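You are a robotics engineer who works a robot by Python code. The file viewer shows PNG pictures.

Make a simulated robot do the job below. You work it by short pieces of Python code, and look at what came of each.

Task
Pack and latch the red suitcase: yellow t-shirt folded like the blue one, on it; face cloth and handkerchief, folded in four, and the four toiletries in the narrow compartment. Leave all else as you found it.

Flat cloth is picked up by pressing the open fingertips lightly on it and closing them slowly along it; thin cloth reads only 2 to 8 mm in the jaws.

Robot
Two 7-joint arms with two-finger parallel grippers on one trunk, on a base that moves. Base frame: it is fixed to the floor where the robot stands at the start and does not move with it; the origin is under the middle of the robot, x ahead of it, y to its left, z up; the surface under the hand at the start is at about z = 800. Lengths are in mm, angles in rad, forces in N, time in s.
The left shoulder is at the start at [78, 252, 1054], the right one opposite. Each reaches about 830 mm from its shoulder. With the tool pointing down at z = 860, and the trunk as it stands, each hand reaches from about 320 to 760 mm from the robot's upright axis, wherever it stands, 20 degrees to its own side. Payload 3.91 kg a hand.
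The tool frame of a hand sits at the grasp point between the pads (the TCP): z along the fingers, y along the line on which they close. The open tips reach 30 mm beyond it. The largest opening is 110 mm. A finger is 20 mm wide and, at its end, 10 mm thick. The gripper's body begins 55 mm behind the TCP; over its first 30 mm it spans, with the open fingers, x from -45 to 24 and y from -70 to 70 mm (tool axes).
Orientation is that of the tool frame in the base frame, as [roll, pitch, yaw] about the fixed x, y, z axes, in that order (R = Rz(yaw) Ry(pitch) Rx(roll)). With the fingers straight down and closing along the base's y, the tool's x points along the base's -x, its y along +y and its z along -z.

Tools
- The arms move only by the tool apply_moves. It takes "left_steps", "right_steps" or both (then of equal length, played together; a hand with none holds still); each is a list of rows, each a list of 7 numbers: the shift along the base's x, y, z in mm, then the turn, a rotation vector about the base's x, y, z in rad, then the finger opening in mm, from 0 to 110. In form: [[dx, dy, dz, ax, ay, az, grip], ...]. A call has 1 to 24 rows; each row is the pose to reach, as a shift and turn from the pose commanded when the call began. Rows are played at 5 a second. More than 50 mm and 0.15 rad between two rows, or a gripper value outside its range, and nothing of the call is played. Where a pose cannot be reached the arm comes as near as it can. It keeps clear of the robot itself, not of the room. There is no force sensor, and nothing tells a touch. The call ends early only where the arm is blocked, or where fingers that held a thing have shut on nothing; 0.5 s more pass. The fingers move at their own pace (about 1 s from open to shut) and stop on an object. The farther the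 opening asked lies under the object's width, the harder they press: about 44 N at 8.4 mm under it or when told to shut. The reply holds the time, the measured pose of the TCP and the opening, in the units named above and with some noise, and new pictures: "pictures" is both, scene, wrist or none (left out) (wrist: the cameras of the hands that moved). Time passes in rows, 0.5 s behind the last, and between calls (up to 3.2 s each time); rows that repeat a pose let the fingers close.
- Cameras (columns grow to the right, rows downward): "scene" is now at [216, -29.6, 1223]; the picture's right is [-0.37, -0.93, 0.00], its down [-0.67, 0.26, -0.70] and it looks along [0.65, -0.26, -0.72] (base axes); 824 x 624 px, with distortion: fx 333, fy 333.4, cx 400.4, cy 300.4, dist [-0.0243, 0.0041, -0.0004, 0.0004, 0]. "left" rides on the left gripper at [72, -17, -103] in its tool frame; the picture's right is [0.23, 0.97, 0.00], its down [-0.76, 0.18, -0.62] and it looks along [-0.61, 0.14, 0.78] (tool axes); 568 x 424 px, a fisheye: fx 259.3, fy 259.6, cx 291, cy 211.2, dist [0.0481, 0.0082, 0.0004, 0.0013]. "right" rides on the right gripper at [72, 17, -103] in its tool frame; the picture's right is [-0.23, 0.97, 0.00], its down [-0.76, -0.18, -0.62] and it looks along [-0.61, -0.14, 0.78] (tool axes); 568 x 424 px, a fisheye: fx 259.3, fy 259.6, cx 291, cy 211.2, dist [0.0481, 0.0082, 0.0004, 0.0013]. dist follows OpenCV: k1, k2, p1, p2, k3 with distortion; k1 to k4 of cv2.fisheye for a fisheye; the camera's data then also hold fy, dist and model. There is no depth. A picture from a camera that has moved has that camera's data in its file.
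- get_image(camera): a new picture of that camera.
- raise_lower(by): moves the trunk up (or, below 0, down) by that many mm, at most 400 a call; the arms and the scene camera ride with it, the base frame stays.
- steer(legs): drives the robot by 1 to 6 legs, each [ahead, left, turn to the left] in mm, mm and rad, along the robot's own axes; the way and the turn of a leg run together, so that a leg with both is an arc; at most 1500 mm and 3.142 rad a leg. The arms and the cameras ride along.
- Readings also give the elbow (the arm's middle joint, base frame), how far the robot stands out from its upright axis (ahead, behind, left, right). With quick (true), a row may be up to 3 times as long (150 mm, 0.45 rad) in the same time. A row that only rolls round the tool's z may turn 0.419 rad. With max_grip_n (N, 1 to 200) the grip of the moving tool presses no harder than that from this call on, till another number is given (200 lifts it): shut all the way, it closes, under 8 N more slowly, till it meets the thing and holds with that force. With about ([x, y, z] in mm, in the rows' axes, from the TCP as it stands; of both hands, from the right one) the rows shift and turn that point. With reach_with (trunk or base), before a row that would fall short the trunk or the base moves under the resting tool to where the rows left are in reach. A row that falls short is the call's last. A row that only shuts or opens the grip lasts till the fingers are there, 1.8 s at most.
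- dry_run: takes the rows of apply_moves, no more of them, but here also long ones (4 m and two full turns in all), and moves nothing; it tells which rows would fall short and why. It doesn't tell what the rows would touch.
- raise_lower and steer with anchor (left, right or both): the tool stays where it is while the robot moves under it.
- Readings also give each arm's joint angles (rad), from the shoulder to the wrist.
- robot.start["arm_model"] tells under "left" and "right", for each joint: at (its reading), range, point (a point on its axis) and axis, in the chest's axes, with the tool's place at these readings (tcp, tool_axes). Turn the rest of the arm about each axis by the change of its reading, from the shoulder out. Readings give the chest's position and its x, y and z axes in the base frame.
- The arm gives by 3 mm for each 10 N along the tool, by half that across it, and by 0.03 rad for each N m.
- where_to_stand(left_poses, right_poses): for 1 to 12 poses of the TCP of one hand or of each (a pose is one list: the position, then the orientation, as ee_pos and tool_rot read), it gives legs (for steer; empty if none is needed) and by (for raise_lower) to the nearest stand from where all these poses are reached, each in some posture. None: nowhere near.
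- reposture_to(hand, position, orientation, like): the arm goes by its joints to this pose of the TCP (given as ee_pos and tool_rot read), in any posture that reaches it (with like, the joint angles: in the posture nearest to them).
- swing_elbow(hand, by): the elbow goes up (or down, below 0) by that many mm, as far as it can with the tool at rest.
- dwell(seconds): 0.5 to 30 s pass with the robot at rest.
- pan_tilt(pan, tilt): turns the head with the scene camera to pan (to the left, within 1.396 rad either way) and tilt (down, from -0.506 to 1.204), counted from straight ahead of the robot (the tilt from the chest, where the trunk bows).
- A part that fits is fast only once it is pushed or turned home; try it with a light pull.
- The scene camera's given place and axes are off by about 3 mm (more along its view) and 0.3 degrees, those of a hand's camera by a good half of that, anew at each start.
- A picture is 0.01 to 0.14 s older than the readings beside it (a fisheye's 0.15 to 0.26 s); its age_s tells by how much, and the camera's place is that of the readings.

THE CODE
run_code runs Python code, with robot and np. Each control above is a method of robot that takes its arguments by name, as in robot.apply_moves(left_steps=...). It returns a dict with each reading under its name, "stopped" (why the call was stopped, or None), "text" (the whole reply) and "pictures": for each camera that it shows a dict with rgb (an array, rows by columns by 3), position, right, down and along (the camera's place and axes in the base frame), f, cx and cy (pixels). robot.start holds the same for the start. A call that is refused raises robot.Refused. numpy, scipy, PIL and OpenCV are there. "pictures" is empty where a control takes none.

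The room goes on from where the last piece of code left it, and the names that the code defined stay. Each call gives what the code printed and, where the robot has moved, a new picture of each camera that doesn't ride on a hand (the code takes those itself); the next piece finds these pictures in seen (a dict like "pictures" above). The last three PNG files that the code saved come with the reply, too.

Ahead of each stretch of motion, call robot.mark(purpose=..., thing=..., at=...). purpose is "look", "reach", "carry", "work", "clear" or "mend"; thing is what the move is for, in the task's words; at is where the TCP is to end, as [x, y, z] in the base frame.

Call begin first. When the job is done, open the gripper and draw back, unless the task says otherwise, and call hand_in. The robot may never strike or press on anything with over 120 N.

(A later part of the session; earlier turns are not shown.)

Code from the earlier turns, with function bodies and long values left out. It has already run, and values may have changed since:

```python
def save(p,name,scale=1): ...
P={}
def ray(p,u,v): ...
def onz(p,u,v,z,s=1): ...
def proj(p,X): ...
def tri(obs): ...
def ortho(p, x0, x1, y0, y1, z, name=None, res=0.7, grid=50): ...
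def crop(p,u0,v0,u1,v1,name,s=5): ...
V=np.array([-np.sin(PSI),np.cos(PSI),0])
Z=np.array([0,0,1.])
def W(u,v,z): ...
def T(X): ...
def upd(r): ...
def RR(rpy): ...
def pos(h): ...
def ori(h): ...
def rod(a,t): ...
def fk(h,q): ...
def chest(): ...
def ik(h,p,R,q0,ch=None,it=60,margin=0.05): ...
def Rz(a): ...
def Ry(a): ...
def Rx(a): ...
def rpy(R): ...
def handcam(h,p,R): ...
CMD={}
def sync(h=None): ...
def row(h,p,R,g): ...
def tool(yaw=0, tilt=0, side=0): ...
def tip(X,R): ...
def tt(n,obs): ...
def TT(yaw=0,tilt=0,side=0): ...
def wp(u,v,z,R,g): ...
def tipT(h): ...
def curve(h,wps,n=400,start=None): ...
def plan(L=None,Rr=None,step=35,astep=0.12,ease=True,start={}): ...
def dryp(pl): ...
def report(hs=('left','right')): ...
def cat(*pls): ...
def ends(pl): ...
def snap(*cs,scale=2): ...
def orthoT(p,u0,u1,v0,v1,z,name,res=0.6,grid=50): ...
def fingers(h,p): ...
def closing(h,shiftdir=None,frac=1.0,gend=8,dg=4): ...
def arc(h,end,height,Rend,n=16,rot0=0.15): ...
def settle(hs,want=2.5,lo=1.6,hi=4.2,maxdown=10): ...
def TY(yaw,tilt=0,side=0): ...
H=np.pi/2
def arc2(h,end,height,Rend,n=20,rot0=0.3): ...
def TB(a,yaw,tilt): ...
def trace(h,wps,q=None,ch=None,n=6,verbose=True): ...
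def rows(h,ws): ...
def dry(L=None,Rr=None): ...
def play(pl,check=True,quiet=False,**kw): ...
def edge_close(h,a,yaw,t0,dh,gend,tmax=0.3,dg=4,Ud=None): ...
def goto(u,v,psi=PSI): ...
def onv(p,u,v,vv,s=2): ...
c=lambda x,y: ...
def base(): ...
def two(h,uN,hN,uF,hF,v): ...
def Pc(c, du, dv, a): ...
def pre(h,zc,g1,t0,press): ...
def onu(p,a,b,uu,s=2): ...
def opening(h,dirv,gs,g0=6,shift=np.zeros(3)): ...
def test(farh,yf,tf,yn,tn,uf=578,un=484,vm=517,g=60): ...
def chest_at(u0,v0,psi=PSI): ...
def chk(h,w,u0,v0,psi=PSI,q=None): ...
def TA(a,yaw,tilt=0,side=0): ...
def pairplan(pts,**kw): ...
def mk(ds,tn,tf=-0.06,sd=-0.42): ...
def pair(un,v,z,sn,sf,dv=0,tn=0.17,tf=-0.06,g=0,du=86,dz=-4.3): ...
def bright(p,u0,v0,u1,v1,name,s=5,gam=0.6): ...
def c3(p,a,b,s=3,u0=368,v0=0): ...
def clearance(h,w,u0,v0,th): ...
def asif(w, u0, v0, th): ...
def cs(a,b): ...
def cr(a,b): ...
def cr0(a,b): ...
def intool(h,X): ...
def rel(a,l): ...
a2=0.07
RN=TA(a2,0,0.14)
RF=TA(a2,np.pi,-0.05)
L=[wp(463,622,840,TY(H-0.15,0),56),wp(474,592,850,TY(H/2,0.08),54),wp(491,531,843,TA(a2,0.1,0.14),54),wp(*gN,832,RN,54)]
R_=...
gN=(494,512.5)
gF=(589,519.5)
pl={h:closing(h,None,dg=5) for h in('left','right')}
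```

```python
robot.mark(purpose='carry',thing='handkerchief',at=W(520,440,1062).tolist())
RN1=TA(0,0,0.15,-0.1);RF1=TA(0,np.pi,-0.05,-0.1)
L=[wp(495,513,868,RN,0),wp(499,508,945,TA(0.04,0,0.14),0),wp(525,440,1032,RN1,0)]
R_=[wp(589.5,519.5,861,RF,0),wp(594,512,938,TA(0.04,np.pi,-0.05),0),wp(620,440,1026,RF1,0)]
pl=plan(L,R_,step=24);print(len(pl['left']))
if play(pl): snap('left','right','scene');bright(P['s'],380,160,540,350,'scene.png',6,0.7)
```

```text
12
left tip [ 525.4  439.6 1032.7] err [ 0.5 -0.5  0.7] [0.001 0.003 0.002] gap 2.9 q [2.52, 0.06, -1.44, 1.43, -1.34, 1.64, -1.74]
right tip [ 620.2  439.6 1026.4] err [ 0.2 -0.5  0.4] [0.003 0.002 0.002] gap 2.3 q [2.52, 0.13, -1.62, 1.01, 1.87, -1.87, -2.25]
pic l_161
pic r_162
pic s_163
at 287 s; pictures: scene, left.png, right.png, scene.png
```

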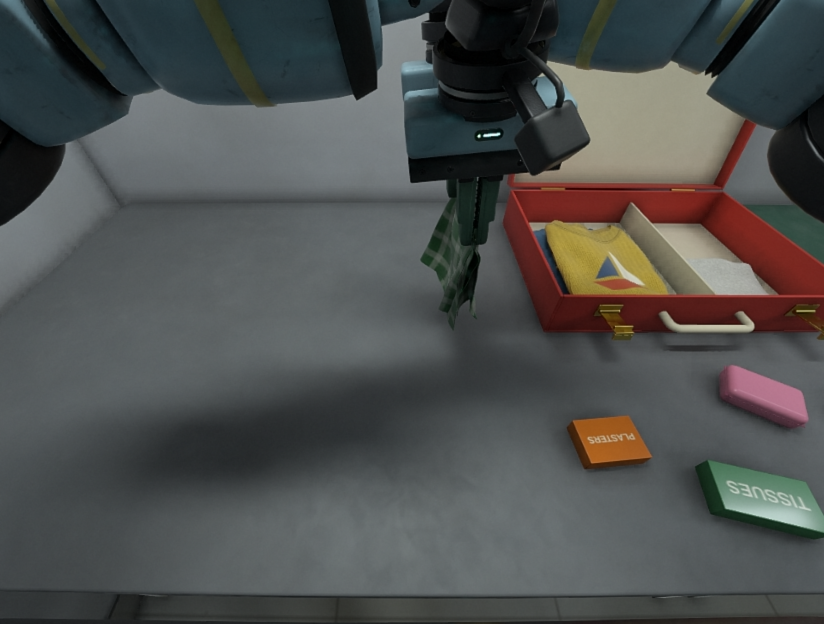

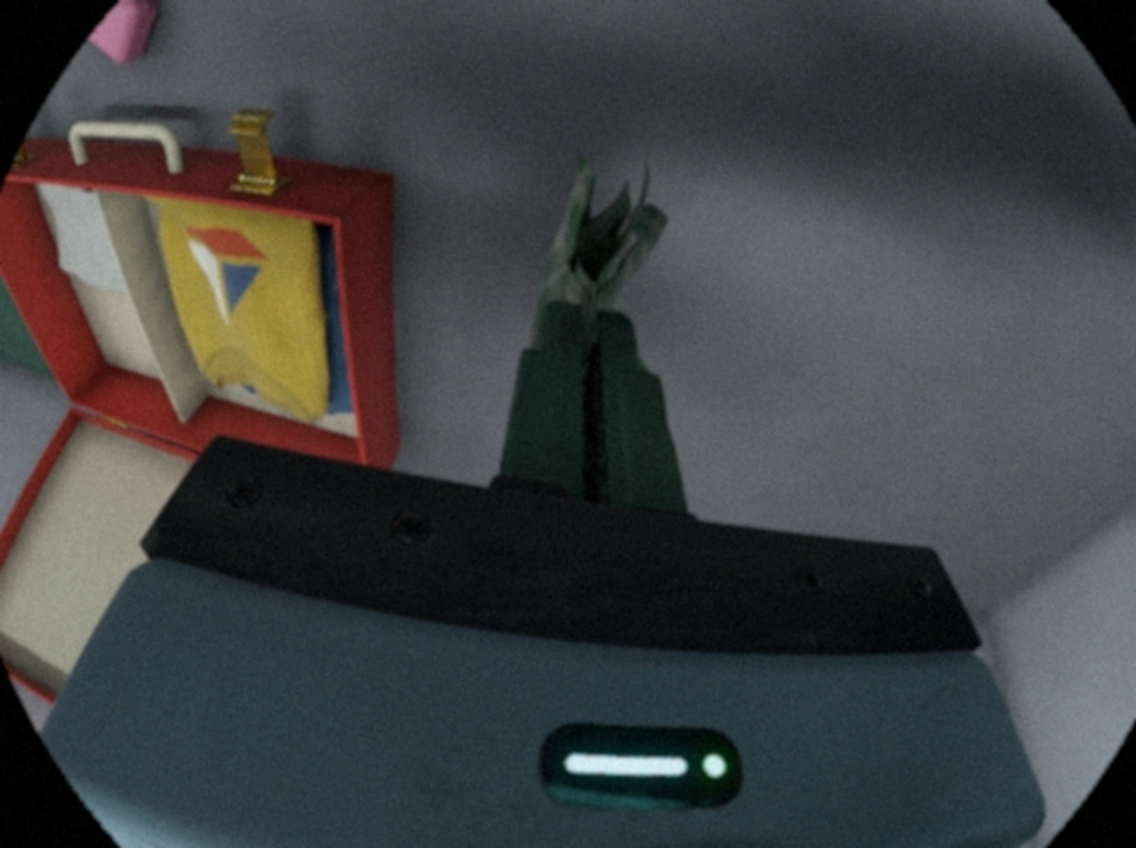

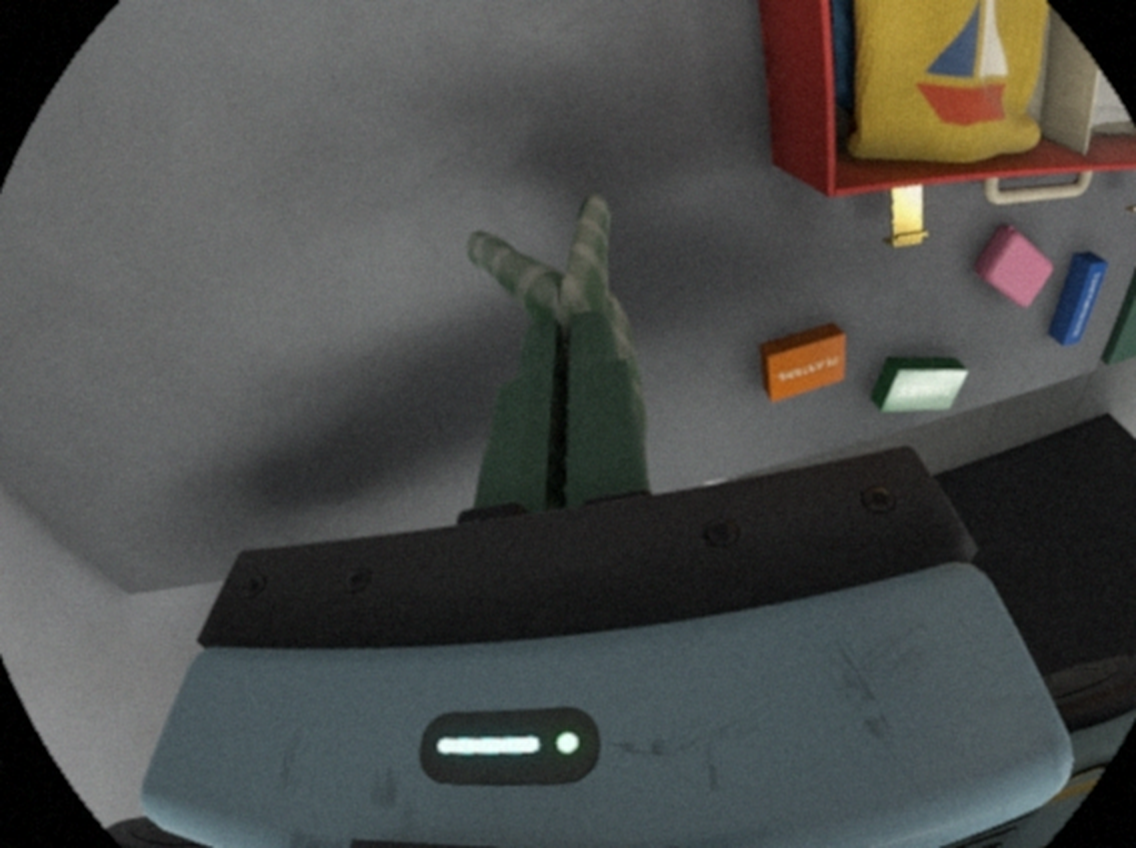

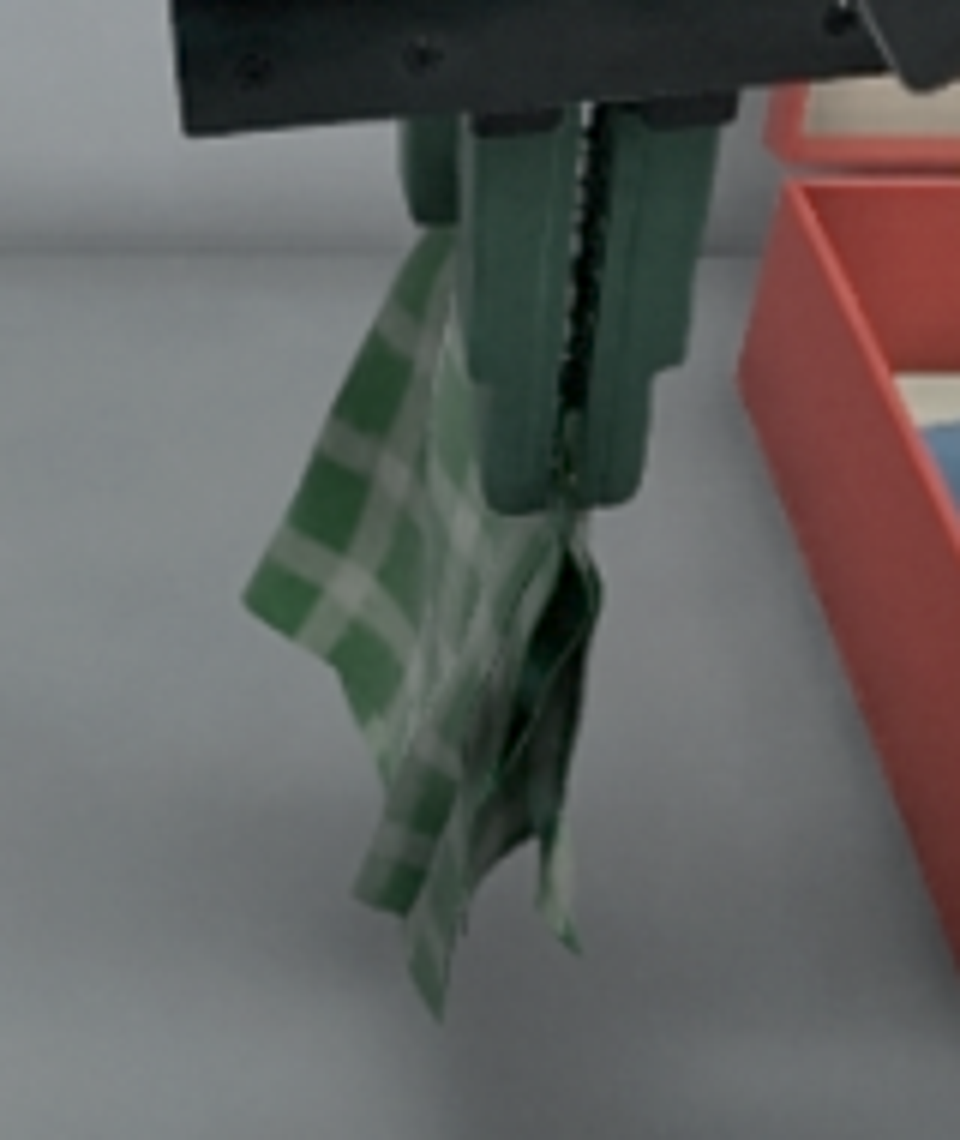

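```python
robot.mark(purpose='carry',thing='handkerchief',at=W(600,-50,1062).tolist())
r=goto(112,18)
s=seen['scene']
print('rim FR',T(onz(s,*proj(s,W(589.2,-177.8,884.3))[0],884.3)),proj(s,[W(589.2,-177.8,884.3),W(590.6,277.1,885)]))
bright(s,180,170,620,400,'a.png',3,0.8)
```

```text
stopped stopped in leg 1: the robot was blocked (the scanner: something stands in the base's way); the commanded pose is now the measured one base [115.2  38.2   0. ] -0.098 out [690.0, 310.0, 320.0, 340.0] t 296.2
left tip [ 602.   -32.9 1032.3] err [0. 0. 0.] [0. 0. 0.] gap 2.9 q [2.52, 0.07, -1.45, 1.44, -1.34, 1.64, -1.74]
right tip [ 696.8  -32.4 1025.9] err [0. 0. 0.] [0. 0. 0.] gap 2.3 q [2.52, 0.13, -1.62, 1.01, 1.87, -1.87, -2.25]
rim FR [ 589.2 -177.8  884.3] [[867.08183647 299.21655389]
 [562.16766103 298.14959802]]
at 296 s; pictures: scene, a.png
```

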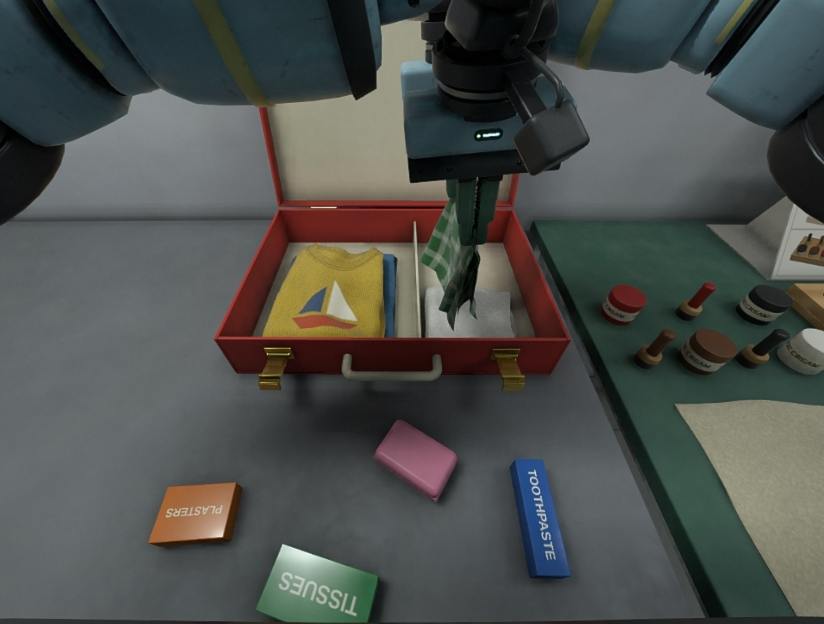

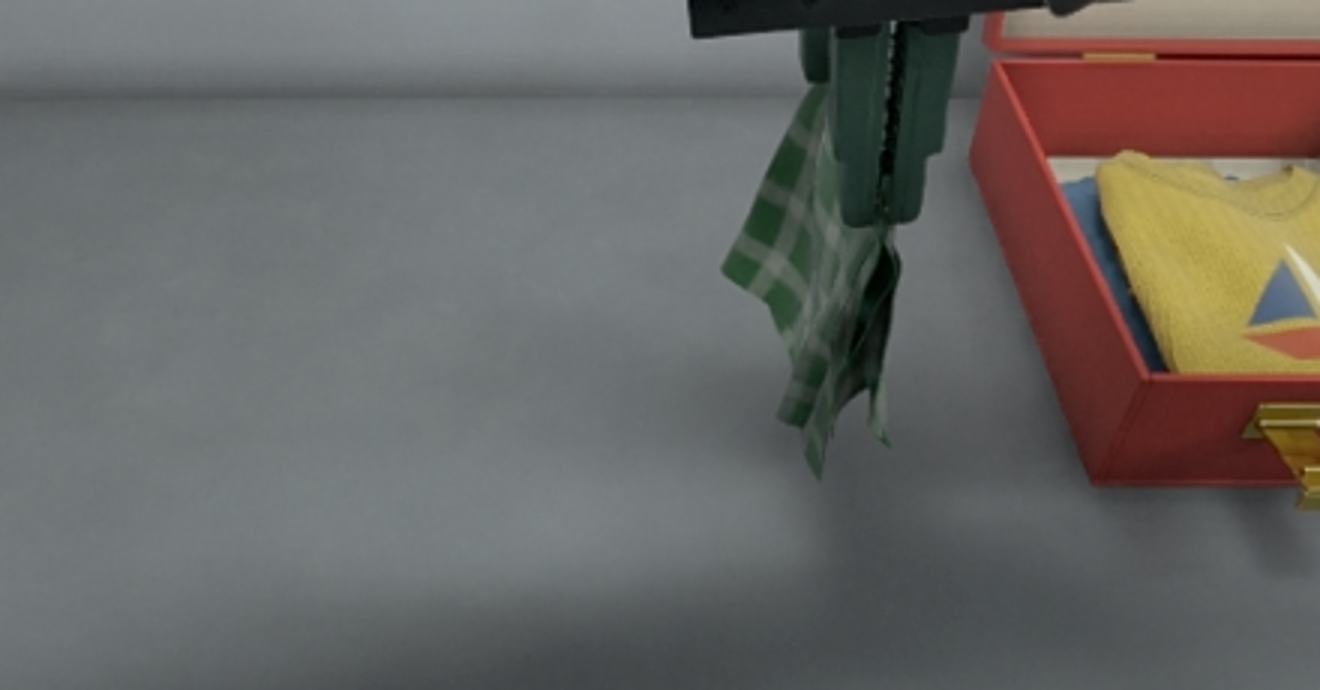

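```python
s=seen['scene']
print('rim FR',T(onz(s,570,340,885)),'FL',T(onz(s,215,339,885)))
def pair(un,v,z,sn,sf,dv=0,tn=0.15,tf=-0.05,g=0,du=95,dz=-6):
    a=-np.arcsin(dv/du) if dv else 0
    return wp(un,v,z,TA(-a*0.5,0,tn,sn),g),wp(un+du*np.cos(a),v+dv,z+dz,TA(-a*0.5,np.pi,tf,sf),g)
good=None
for sn,sf,vv,dv in((-0.57,-0.38,-200,-20),(-0.6,-0.38,-196,-22),(-0.62,-0.38,-192,-25),(-0.66,-0.38,-188,-28)):
    pts=[(625,-135,1025,-0.42,-0.26,dv/2),(636,vv+6,1000,sn,sf,dv),(637,vv,966,sn,sf,dv),(636,-165,946,sn,sf,dv/2),(635,-118,900,-0.52,-0.4,0)]
    t=dryp(pairplan(pts,step=22));print(sn,sf,vv,dv,t[:300])
    if 'every row' in t: good=pts;break
rest=[(635,-88,882,-0.5,-0.42,0),(635,-60,864,-0.5,-0.42,0),(635,-40,846,-0.5,-0.42,0)]
if good: print(dryp(pairplan(good+rest,step=22))[:400])
```

```text
rim FR [ 592.4 -180.3  885. ] FL [593.  274.9 885. ]
-0.57 -0.38 -200 -20 every row is in reach
every row is in reach
at 296 s; pictures: scene
```

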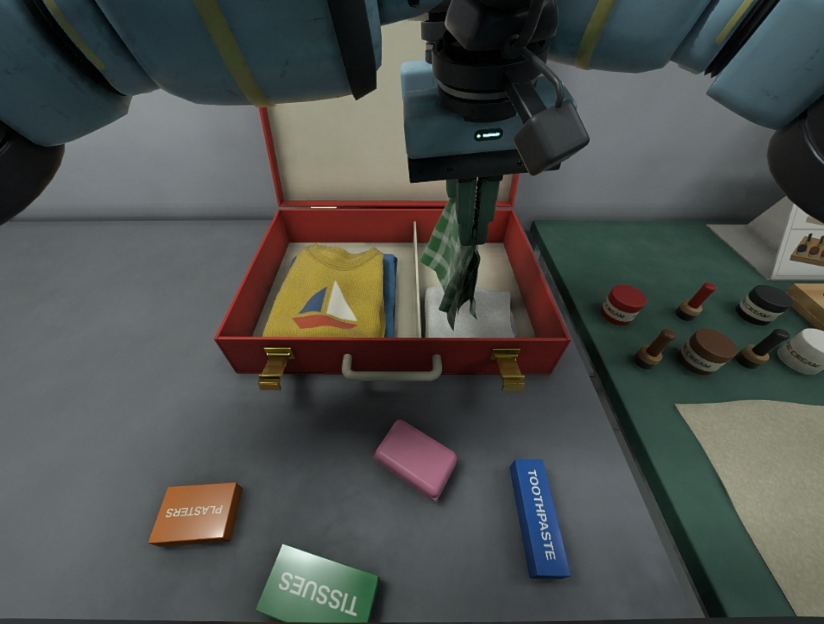

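```python
pts=[(628,-135,1025,-0.42,-0.26,-10),(640,-195,1000,-0.57,-0.38,-20),(641,-201,964,-0.57,-0.38,-20),(640,-165,944,-0.57,-0.38,-10),(639,-116,902,-0.52,-0.4,0)]
robot.mark(purpose='carry',thing='handkerchief',at=W(635,-101,927).tolist())
if play(pairplan(pts,step=22)): snap('left','right')
```

```text
left tip [ 638.7 -116.1  901.7] err [-0.3 -0.  -0.3] [-0.002 -0.002 -0.002] gap 2.9 q [2.16, 0.09, -1.49, 1.47, -1.6, 1.12, -1.8]
right tip [ 733.4 -115.9  895.7] err [-0.6  0.1 -0.3] [ 0.001  0.001 -0.001] gap 2.5 q [2.38, 0.15, -1.9, 1.04, 1.69, -1.78, -2.33]
pic l_164
pic r_165
at 301 s; pictures: scene, left.png, right.png
```

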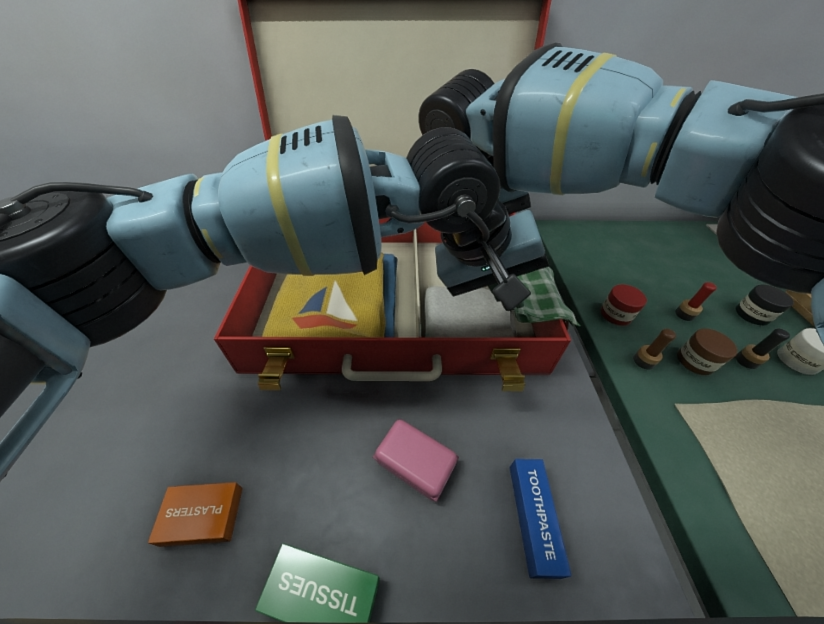

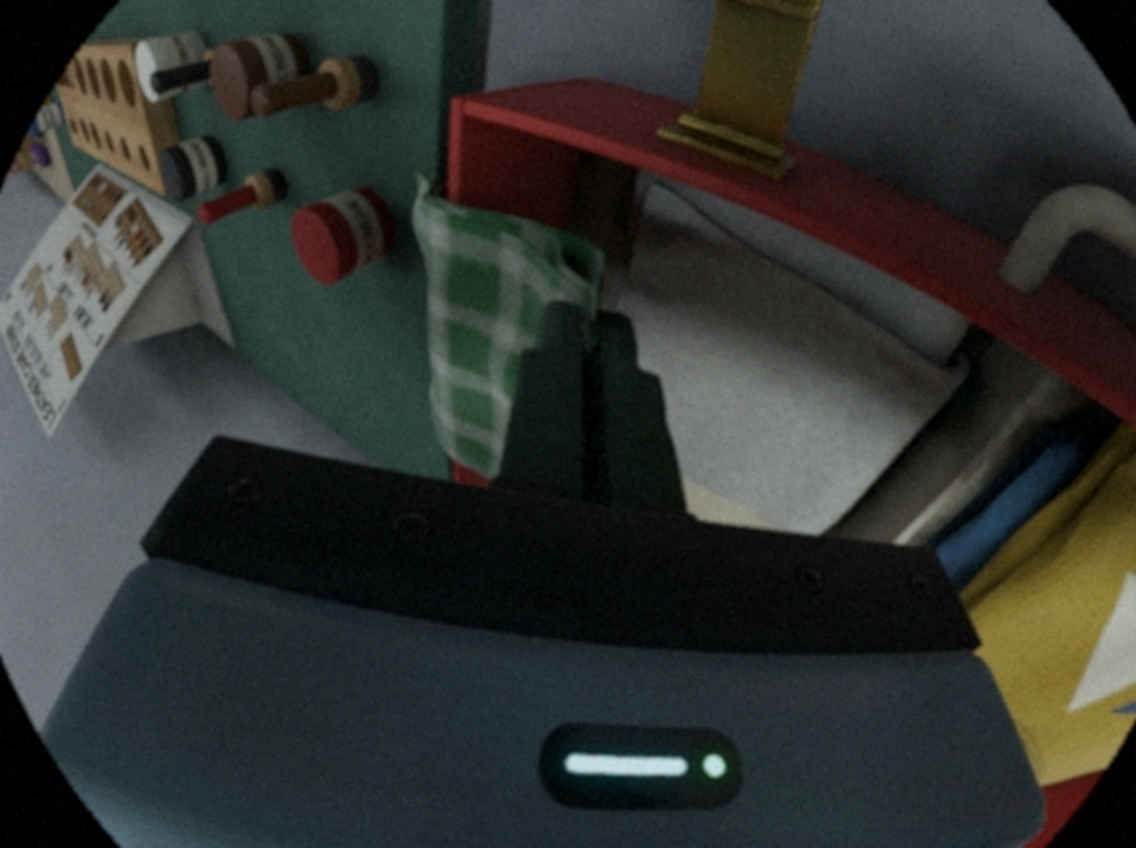

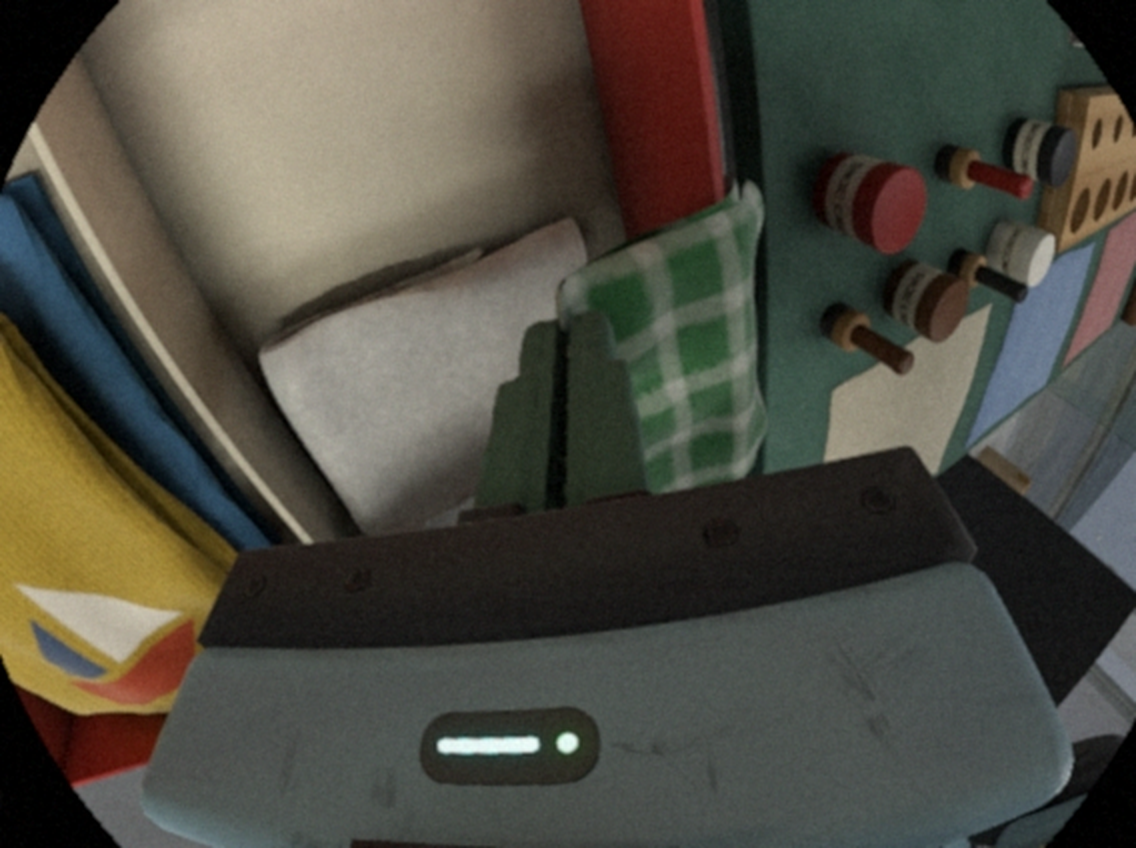

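```python
tt('far left',[(P['r'],262,352,2),(P['r_129'],420,247,2)])
tt('near left',[(P['l'],968,368,2),(P['r_129'],553,390,2)])
tt('far right',[(P['r'],575,219,2),(P['r_129'],616,69,2)])
tt('near right',[(P['l'],654,183,2),(P['r_129'],738,268,2)])
for z in (812,818): print('lower corner',T(onz(P['r'],482,249,z,2)))
```

```text
far left [743.7  -9.5 826.9] [1.0, 1.0]
near left [626.7   2.8 824.6] [1.3, 1.3]
far right [ 741.  -146.8  818.7] [0.9, 0.9]
near right [ 616.4 -132.7  821.1] [2.1, 2.1]
lower corner [ 740.9 -107.1  812. ]
lower corner [ 742.9 -106.3  818. ]
at 301 s; pictures: none, as the robot has not moved
```

```python
robot.mark(purpose='carry',thing='handkerchief',at=W(636,-25,873).tolist())
pts=[(640,-88,882,-0.5,-0.42,0),(641,-60,863,-0.48,-0.42,0),(641,-38,847,-0.46,-0.42,0)]
if play(pairplan(pts,step=14)): snap('left','right')
```

```text
left tip [641.1 -38.1 846.9] err [ 0.2  0.1 -0.2] [-0.004  0.002 -0.002] gap 2.9 q [2.1, 0.29, -1.57, 1.64, -1.64, 1.08, -1.82]
right tip [736.  -37.6 841. ] err [ 0.   0.5 -0.1] [-0.001  0.002 -0.003] gap 2.5 q [2.24, -0.11, -1.9, 0.74, 1.64, -1.76, -2.34]
pic l_166
pic r_167
at 303 s; pictures: scene, left.png, right.png
```

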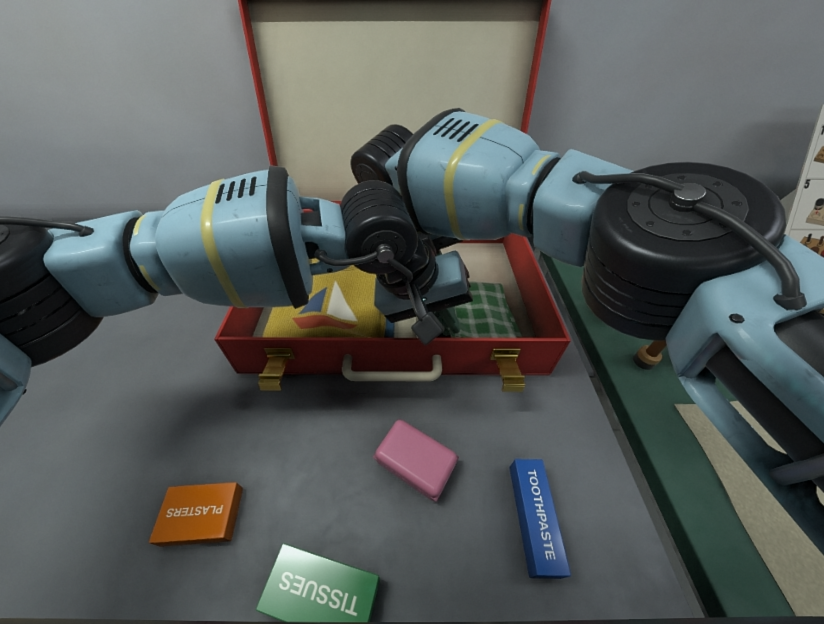

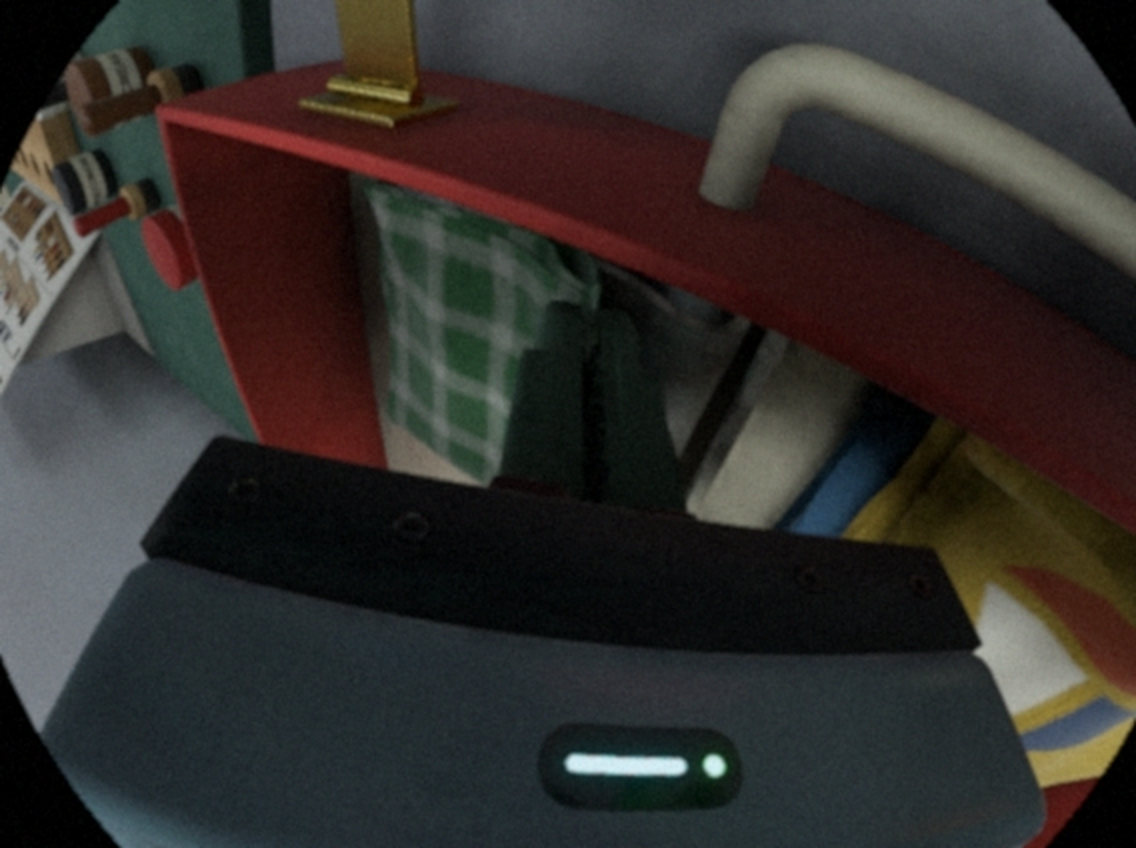

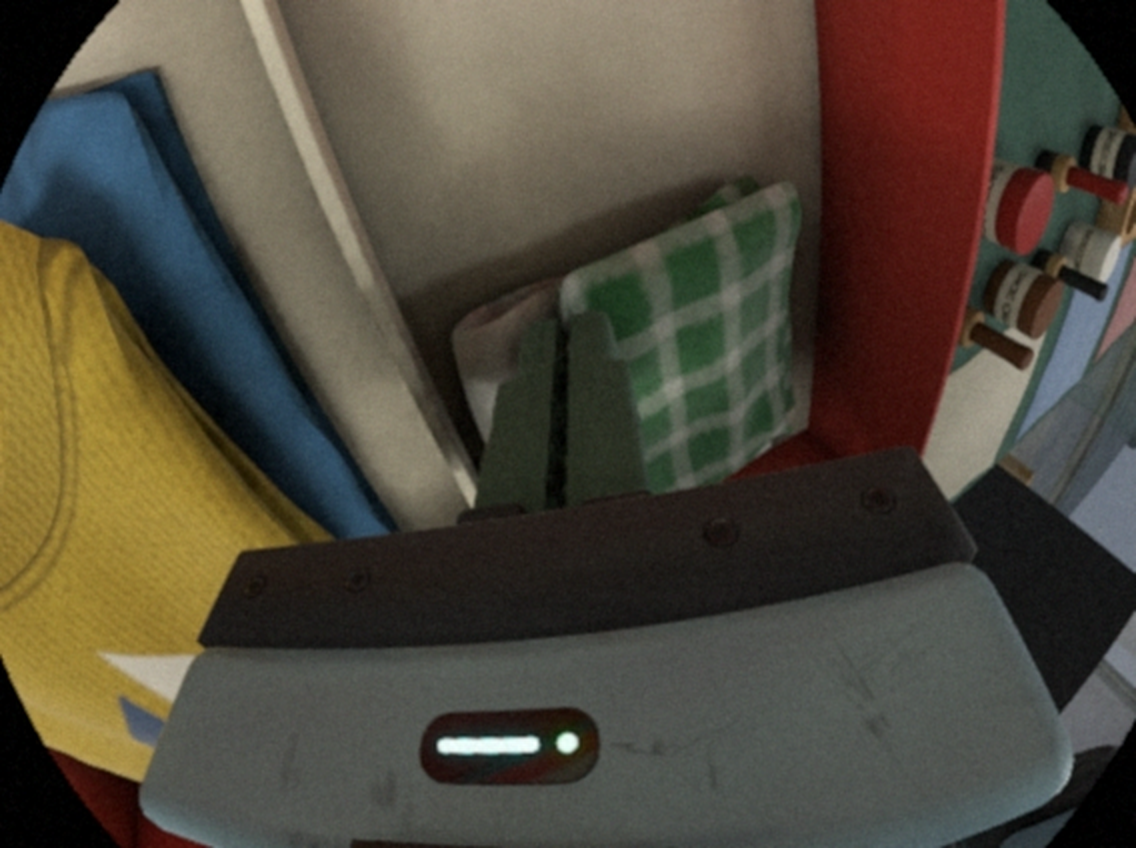

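```python
robot.mark(purpose='clear',thing='handkerchief',at=W(585,110,985).tolist())
pl={}
for h in('left','right'):
    p,R,_=CMD[h]
    pl[h]=[(p+1*V-1*Z,R,14.),(p+6*V,R,22.)]
L=[wp(639,-20,860,TA(0,0,0.15,-0.46),22),wp(632,5,890,TA(0,0.05,0.15,-0.46),24),wp(610,60,935,TA(0,0.35,0.12,-0.42),40),wp(570,140,960,TA(0,0.9,0.05,-0.4),70)]
R_=[wp(736,-24,852,TA(0,np.pi,-0.05,-0.38),22),wp(735,-22,878,TA(0,np.pi,-0.04,-0.3),24),wp(722,-50,925,TA(0,np.pi,0.03,-0.12),36),wp(680,-100,955,TA(0,np.pi,0.2,0),52)]
p2=plan(L,R_,step=28,start={h:pl[h][-1] for h in pl})
pl=cat(pl,p2);print(len(pl['left']))
if play(pl): snap('right','scene')
```

```text
13
left tip [570.4 139.8 960.3] err [ 0.4 -0.2  0.3] [0.001 0.    0.002] gap 71.0 q [2.31, 0.79, -1.44, 2.02, -1.27, 1.35, -1.0]
right tip [679.9 -99.5 955.3] err [-0.   0.5  0.3] [ 0.001  0.003 -0.001] gap 50.4 q [2.49, 0.54, -1.7, 1.66, 1.7, -1.51, -2.03]
pic r_168
pic s_169
at 306 s; pictures: scene, right.png, scene.png
```

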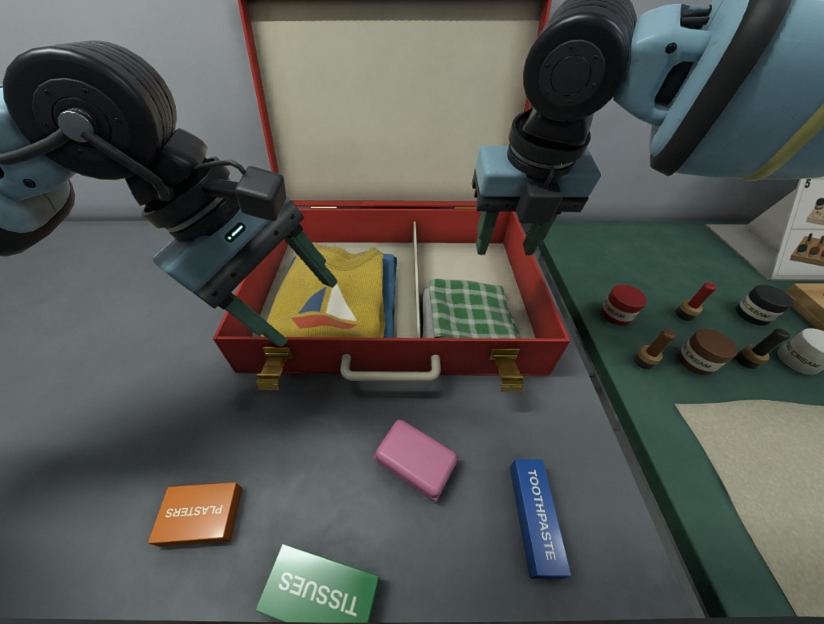

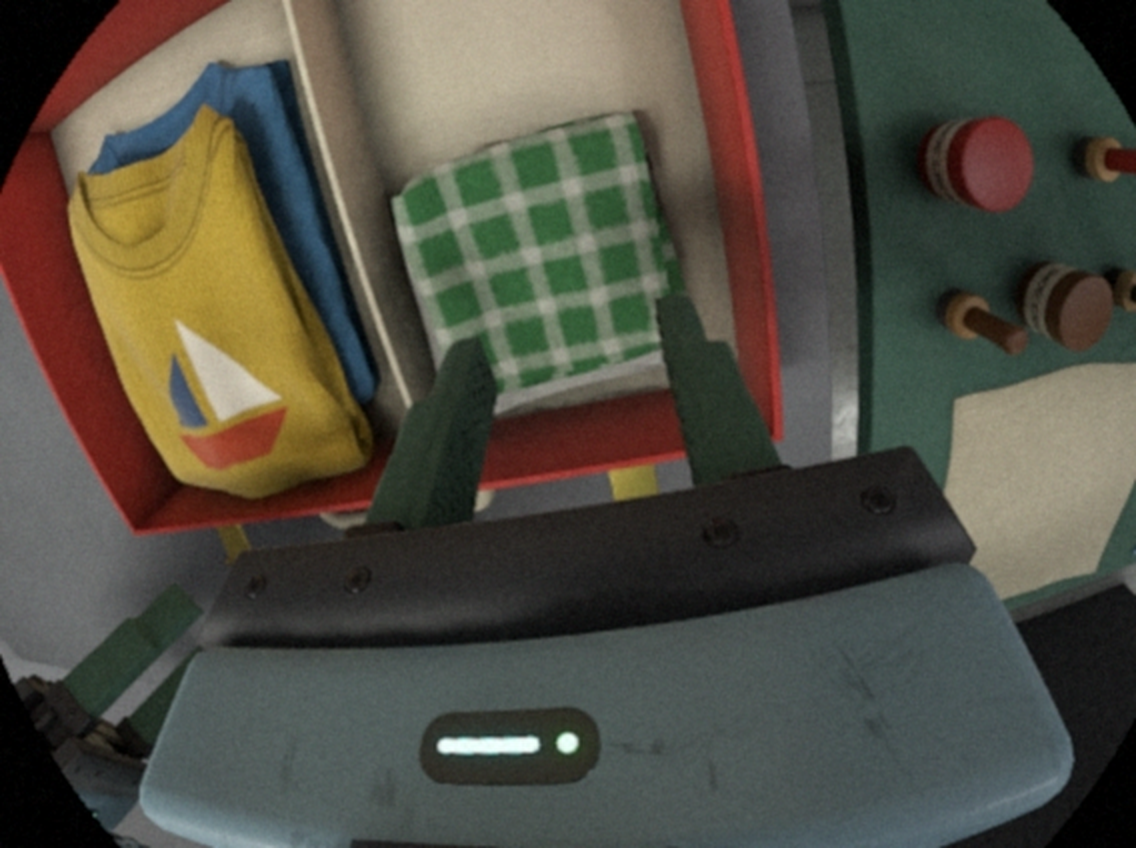

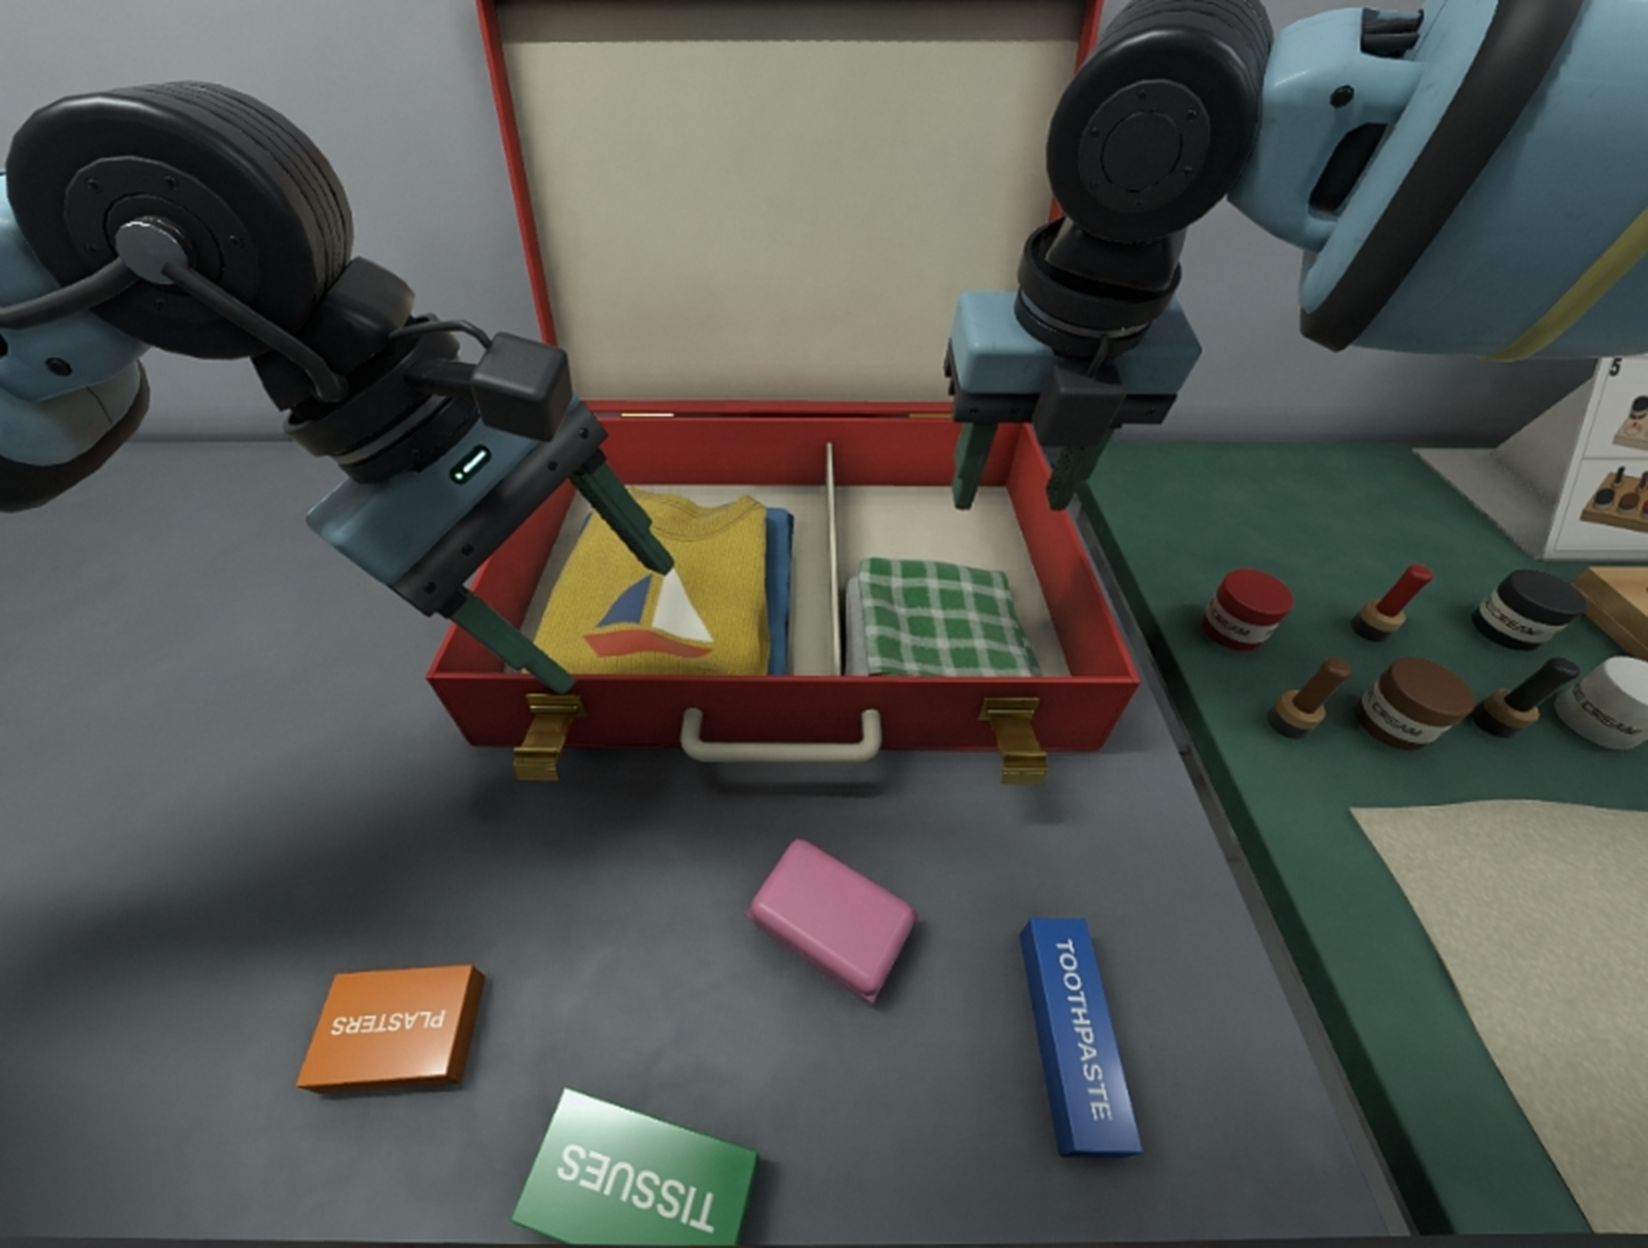

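```python
P['sc2']=P['s'];P['rc2']=P['r']
orthoT(P['r'],580,920,-200,300,835,'a.png',res=0.45,grid=20)
orthoT(P['scene0'],580,920,-200,300,826,'b.png',res=0.45,grid=20)
orthoT(P['l_161'],580,920,-200,300,840,'c.png',res=0.45,grid=20)
# yellow features from two sides
tt('sail top',[(P['r'],177,320,2),(P['sc2'],670,572,2),(P['s_96'],1224,514,2)])
tt('hull R',[(P['r'],287,408,2),(P['sc2'],713,650,2),(P['s_96'],1297,588,2)])
tt('collar R',[(P['r'],207,106,2),(P['sc2'],750,496,2),(P['s_96'],1228,459,2)])
tt('collar L',[(P['r'],78,173,2),(P['s_96'],1113,449,2)])
tt('blue far R',[(P['r'],290,61,2),(P['sc2'],794,513,2)])
```

```text
sail top [721.6 141.  863.8] [1.0, 4.4, 5.1]
hull R [649.2 102.3 848. ] [3.9, 0.8, 4.6]
collar R [829.2  82.2 850.8] [5.2, 2.6, 3.0]
collar L [838.8 195.1 854.5] [3.9, 3.9]
blue far R [840.1  41.1 820.4] [4.4, 4.4]
at 306 s; pictures: a.png, b.png, c.png
```

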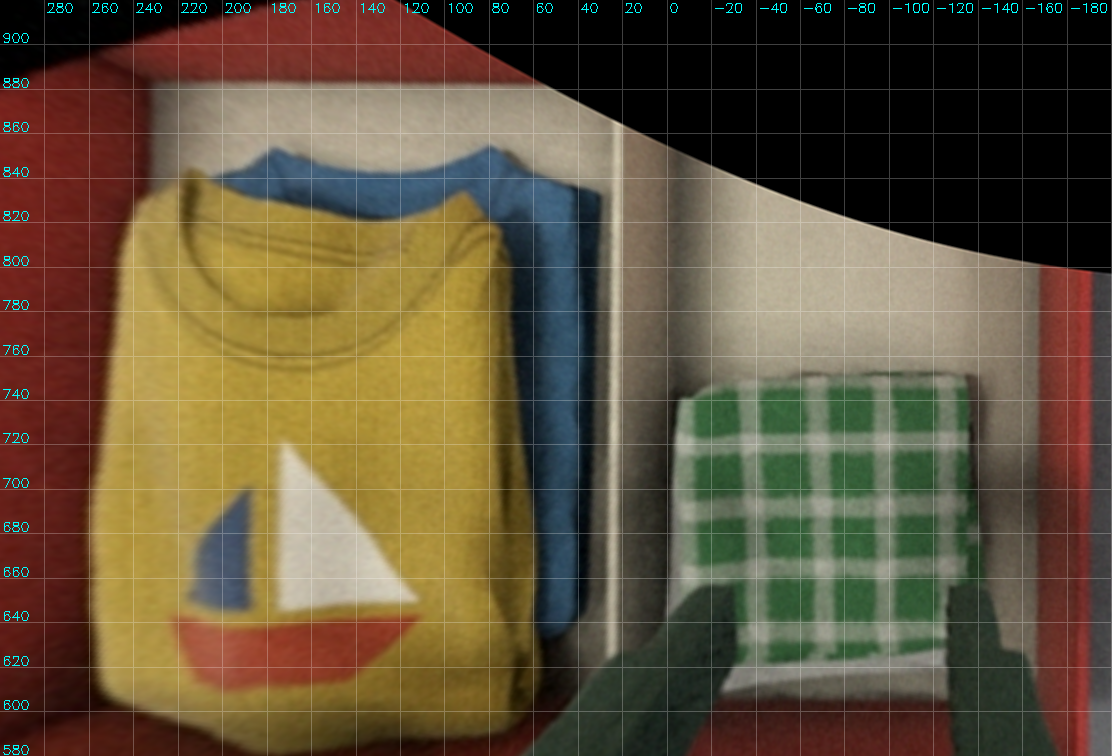

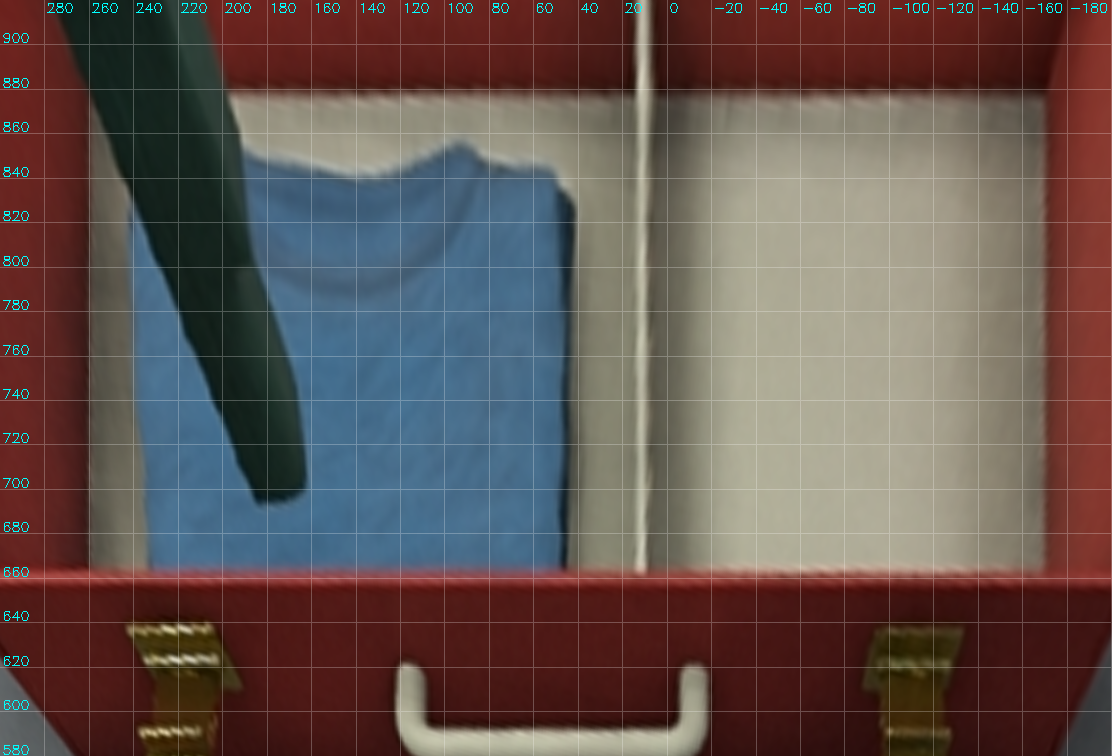

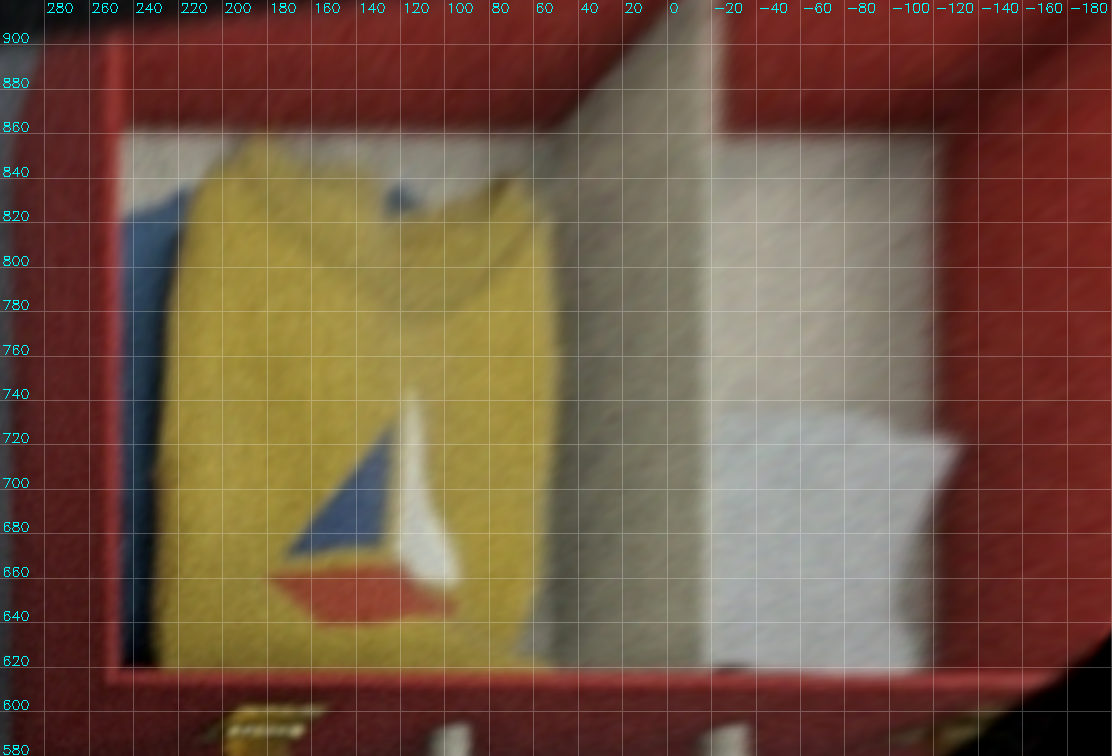

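```python
A_,B_,C_=P['sc2'],P['s_147'],P['scene0']
tt('P far L',[(A_,335,974,2),(B_,1148,840,2),(C_,200,923,2)])
tt('P far R',[(A_,472,965,2),(B_,1260,831,2),(C_,338,883,2)])
tt('P near R',[(A_,445,1076,2),(B_,1304,912,2),(C_,331,969,2)])
tt('P near L',[(A_,297,1086,2),(B_,1180,921,2),(C_,179,1019,2)])
tt('Ti far L',[(A_,565,1088,2),(B_,1418,920,2),(C_,445,944,2)])
tt('Ti far R',[(A_,756,1152,2),(B_,1616,965,2),(C_,622,942,2)])
tt('Ti near L',[(A_,513,1220,2),(B_,1443,1018,2),(C_,413,1051,2)])
tt('T far L',[(A_,1032,918,2),(C_,828,723,2)])
tt('T far R',[(A_,1086,918,2),(C_,866,717,2)])
tt('T near L',[(A_,1074,1151,2),(C_,869,868,2)])
tt('T near R',[(A_,1141,1152,2),(C_,917,857,2)])
tt('S far',[(A_,799,841,2),(B_,1466,731,2),(C_,627,716,2)])
tt('S right',[(A_,914,912,2),(B_,1604,781,2),(C_,733,744,2)])
orthoT(A_,300,560,-160,320,826,'a.png',res=0.4,grid=20)
bright(A_,360,405,480,515,'b.png',8,0.8)
```

```text
P far L [436.9 292.6 823.1] [0.5, 0.6, 0.4]
P far R [442.2 218.7 822.5] [0.1, 0.9, 1.0]
P near R [392.1 215.1 821.1] [1.1, 1.7, 1.0]
P near L [387.3 289.7 820.1] [1.4, 2.5, 1.0]
Ti far L [387.  152.6 824.3] [0.5, 0.4, 0.3]
Ti far R [362.1  56.6 824.6] [0.8, 0.2, 0.7]
Ti near L [338.4 166.3 819.2] [0.8, 0.6, 0.2]
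T far L [467.8 -97.  826.1] [1.3, 1.3]
T far R [ 467.4 -126.8  824.6] [0.5, 0.5]
T near L [362.2 -90.4 828.8] [0.3, 0.3]
T near R [ 361.5 -121.5  827. ] [0.3, 0.3]
S far [513.1  37.9 826.9] [0.2, 0.6, 0.5]
S right [471.7 -29.4 826.1] [1.2, 2.2, 1.6]
at 306 s; pictures: a.png, b.png
```

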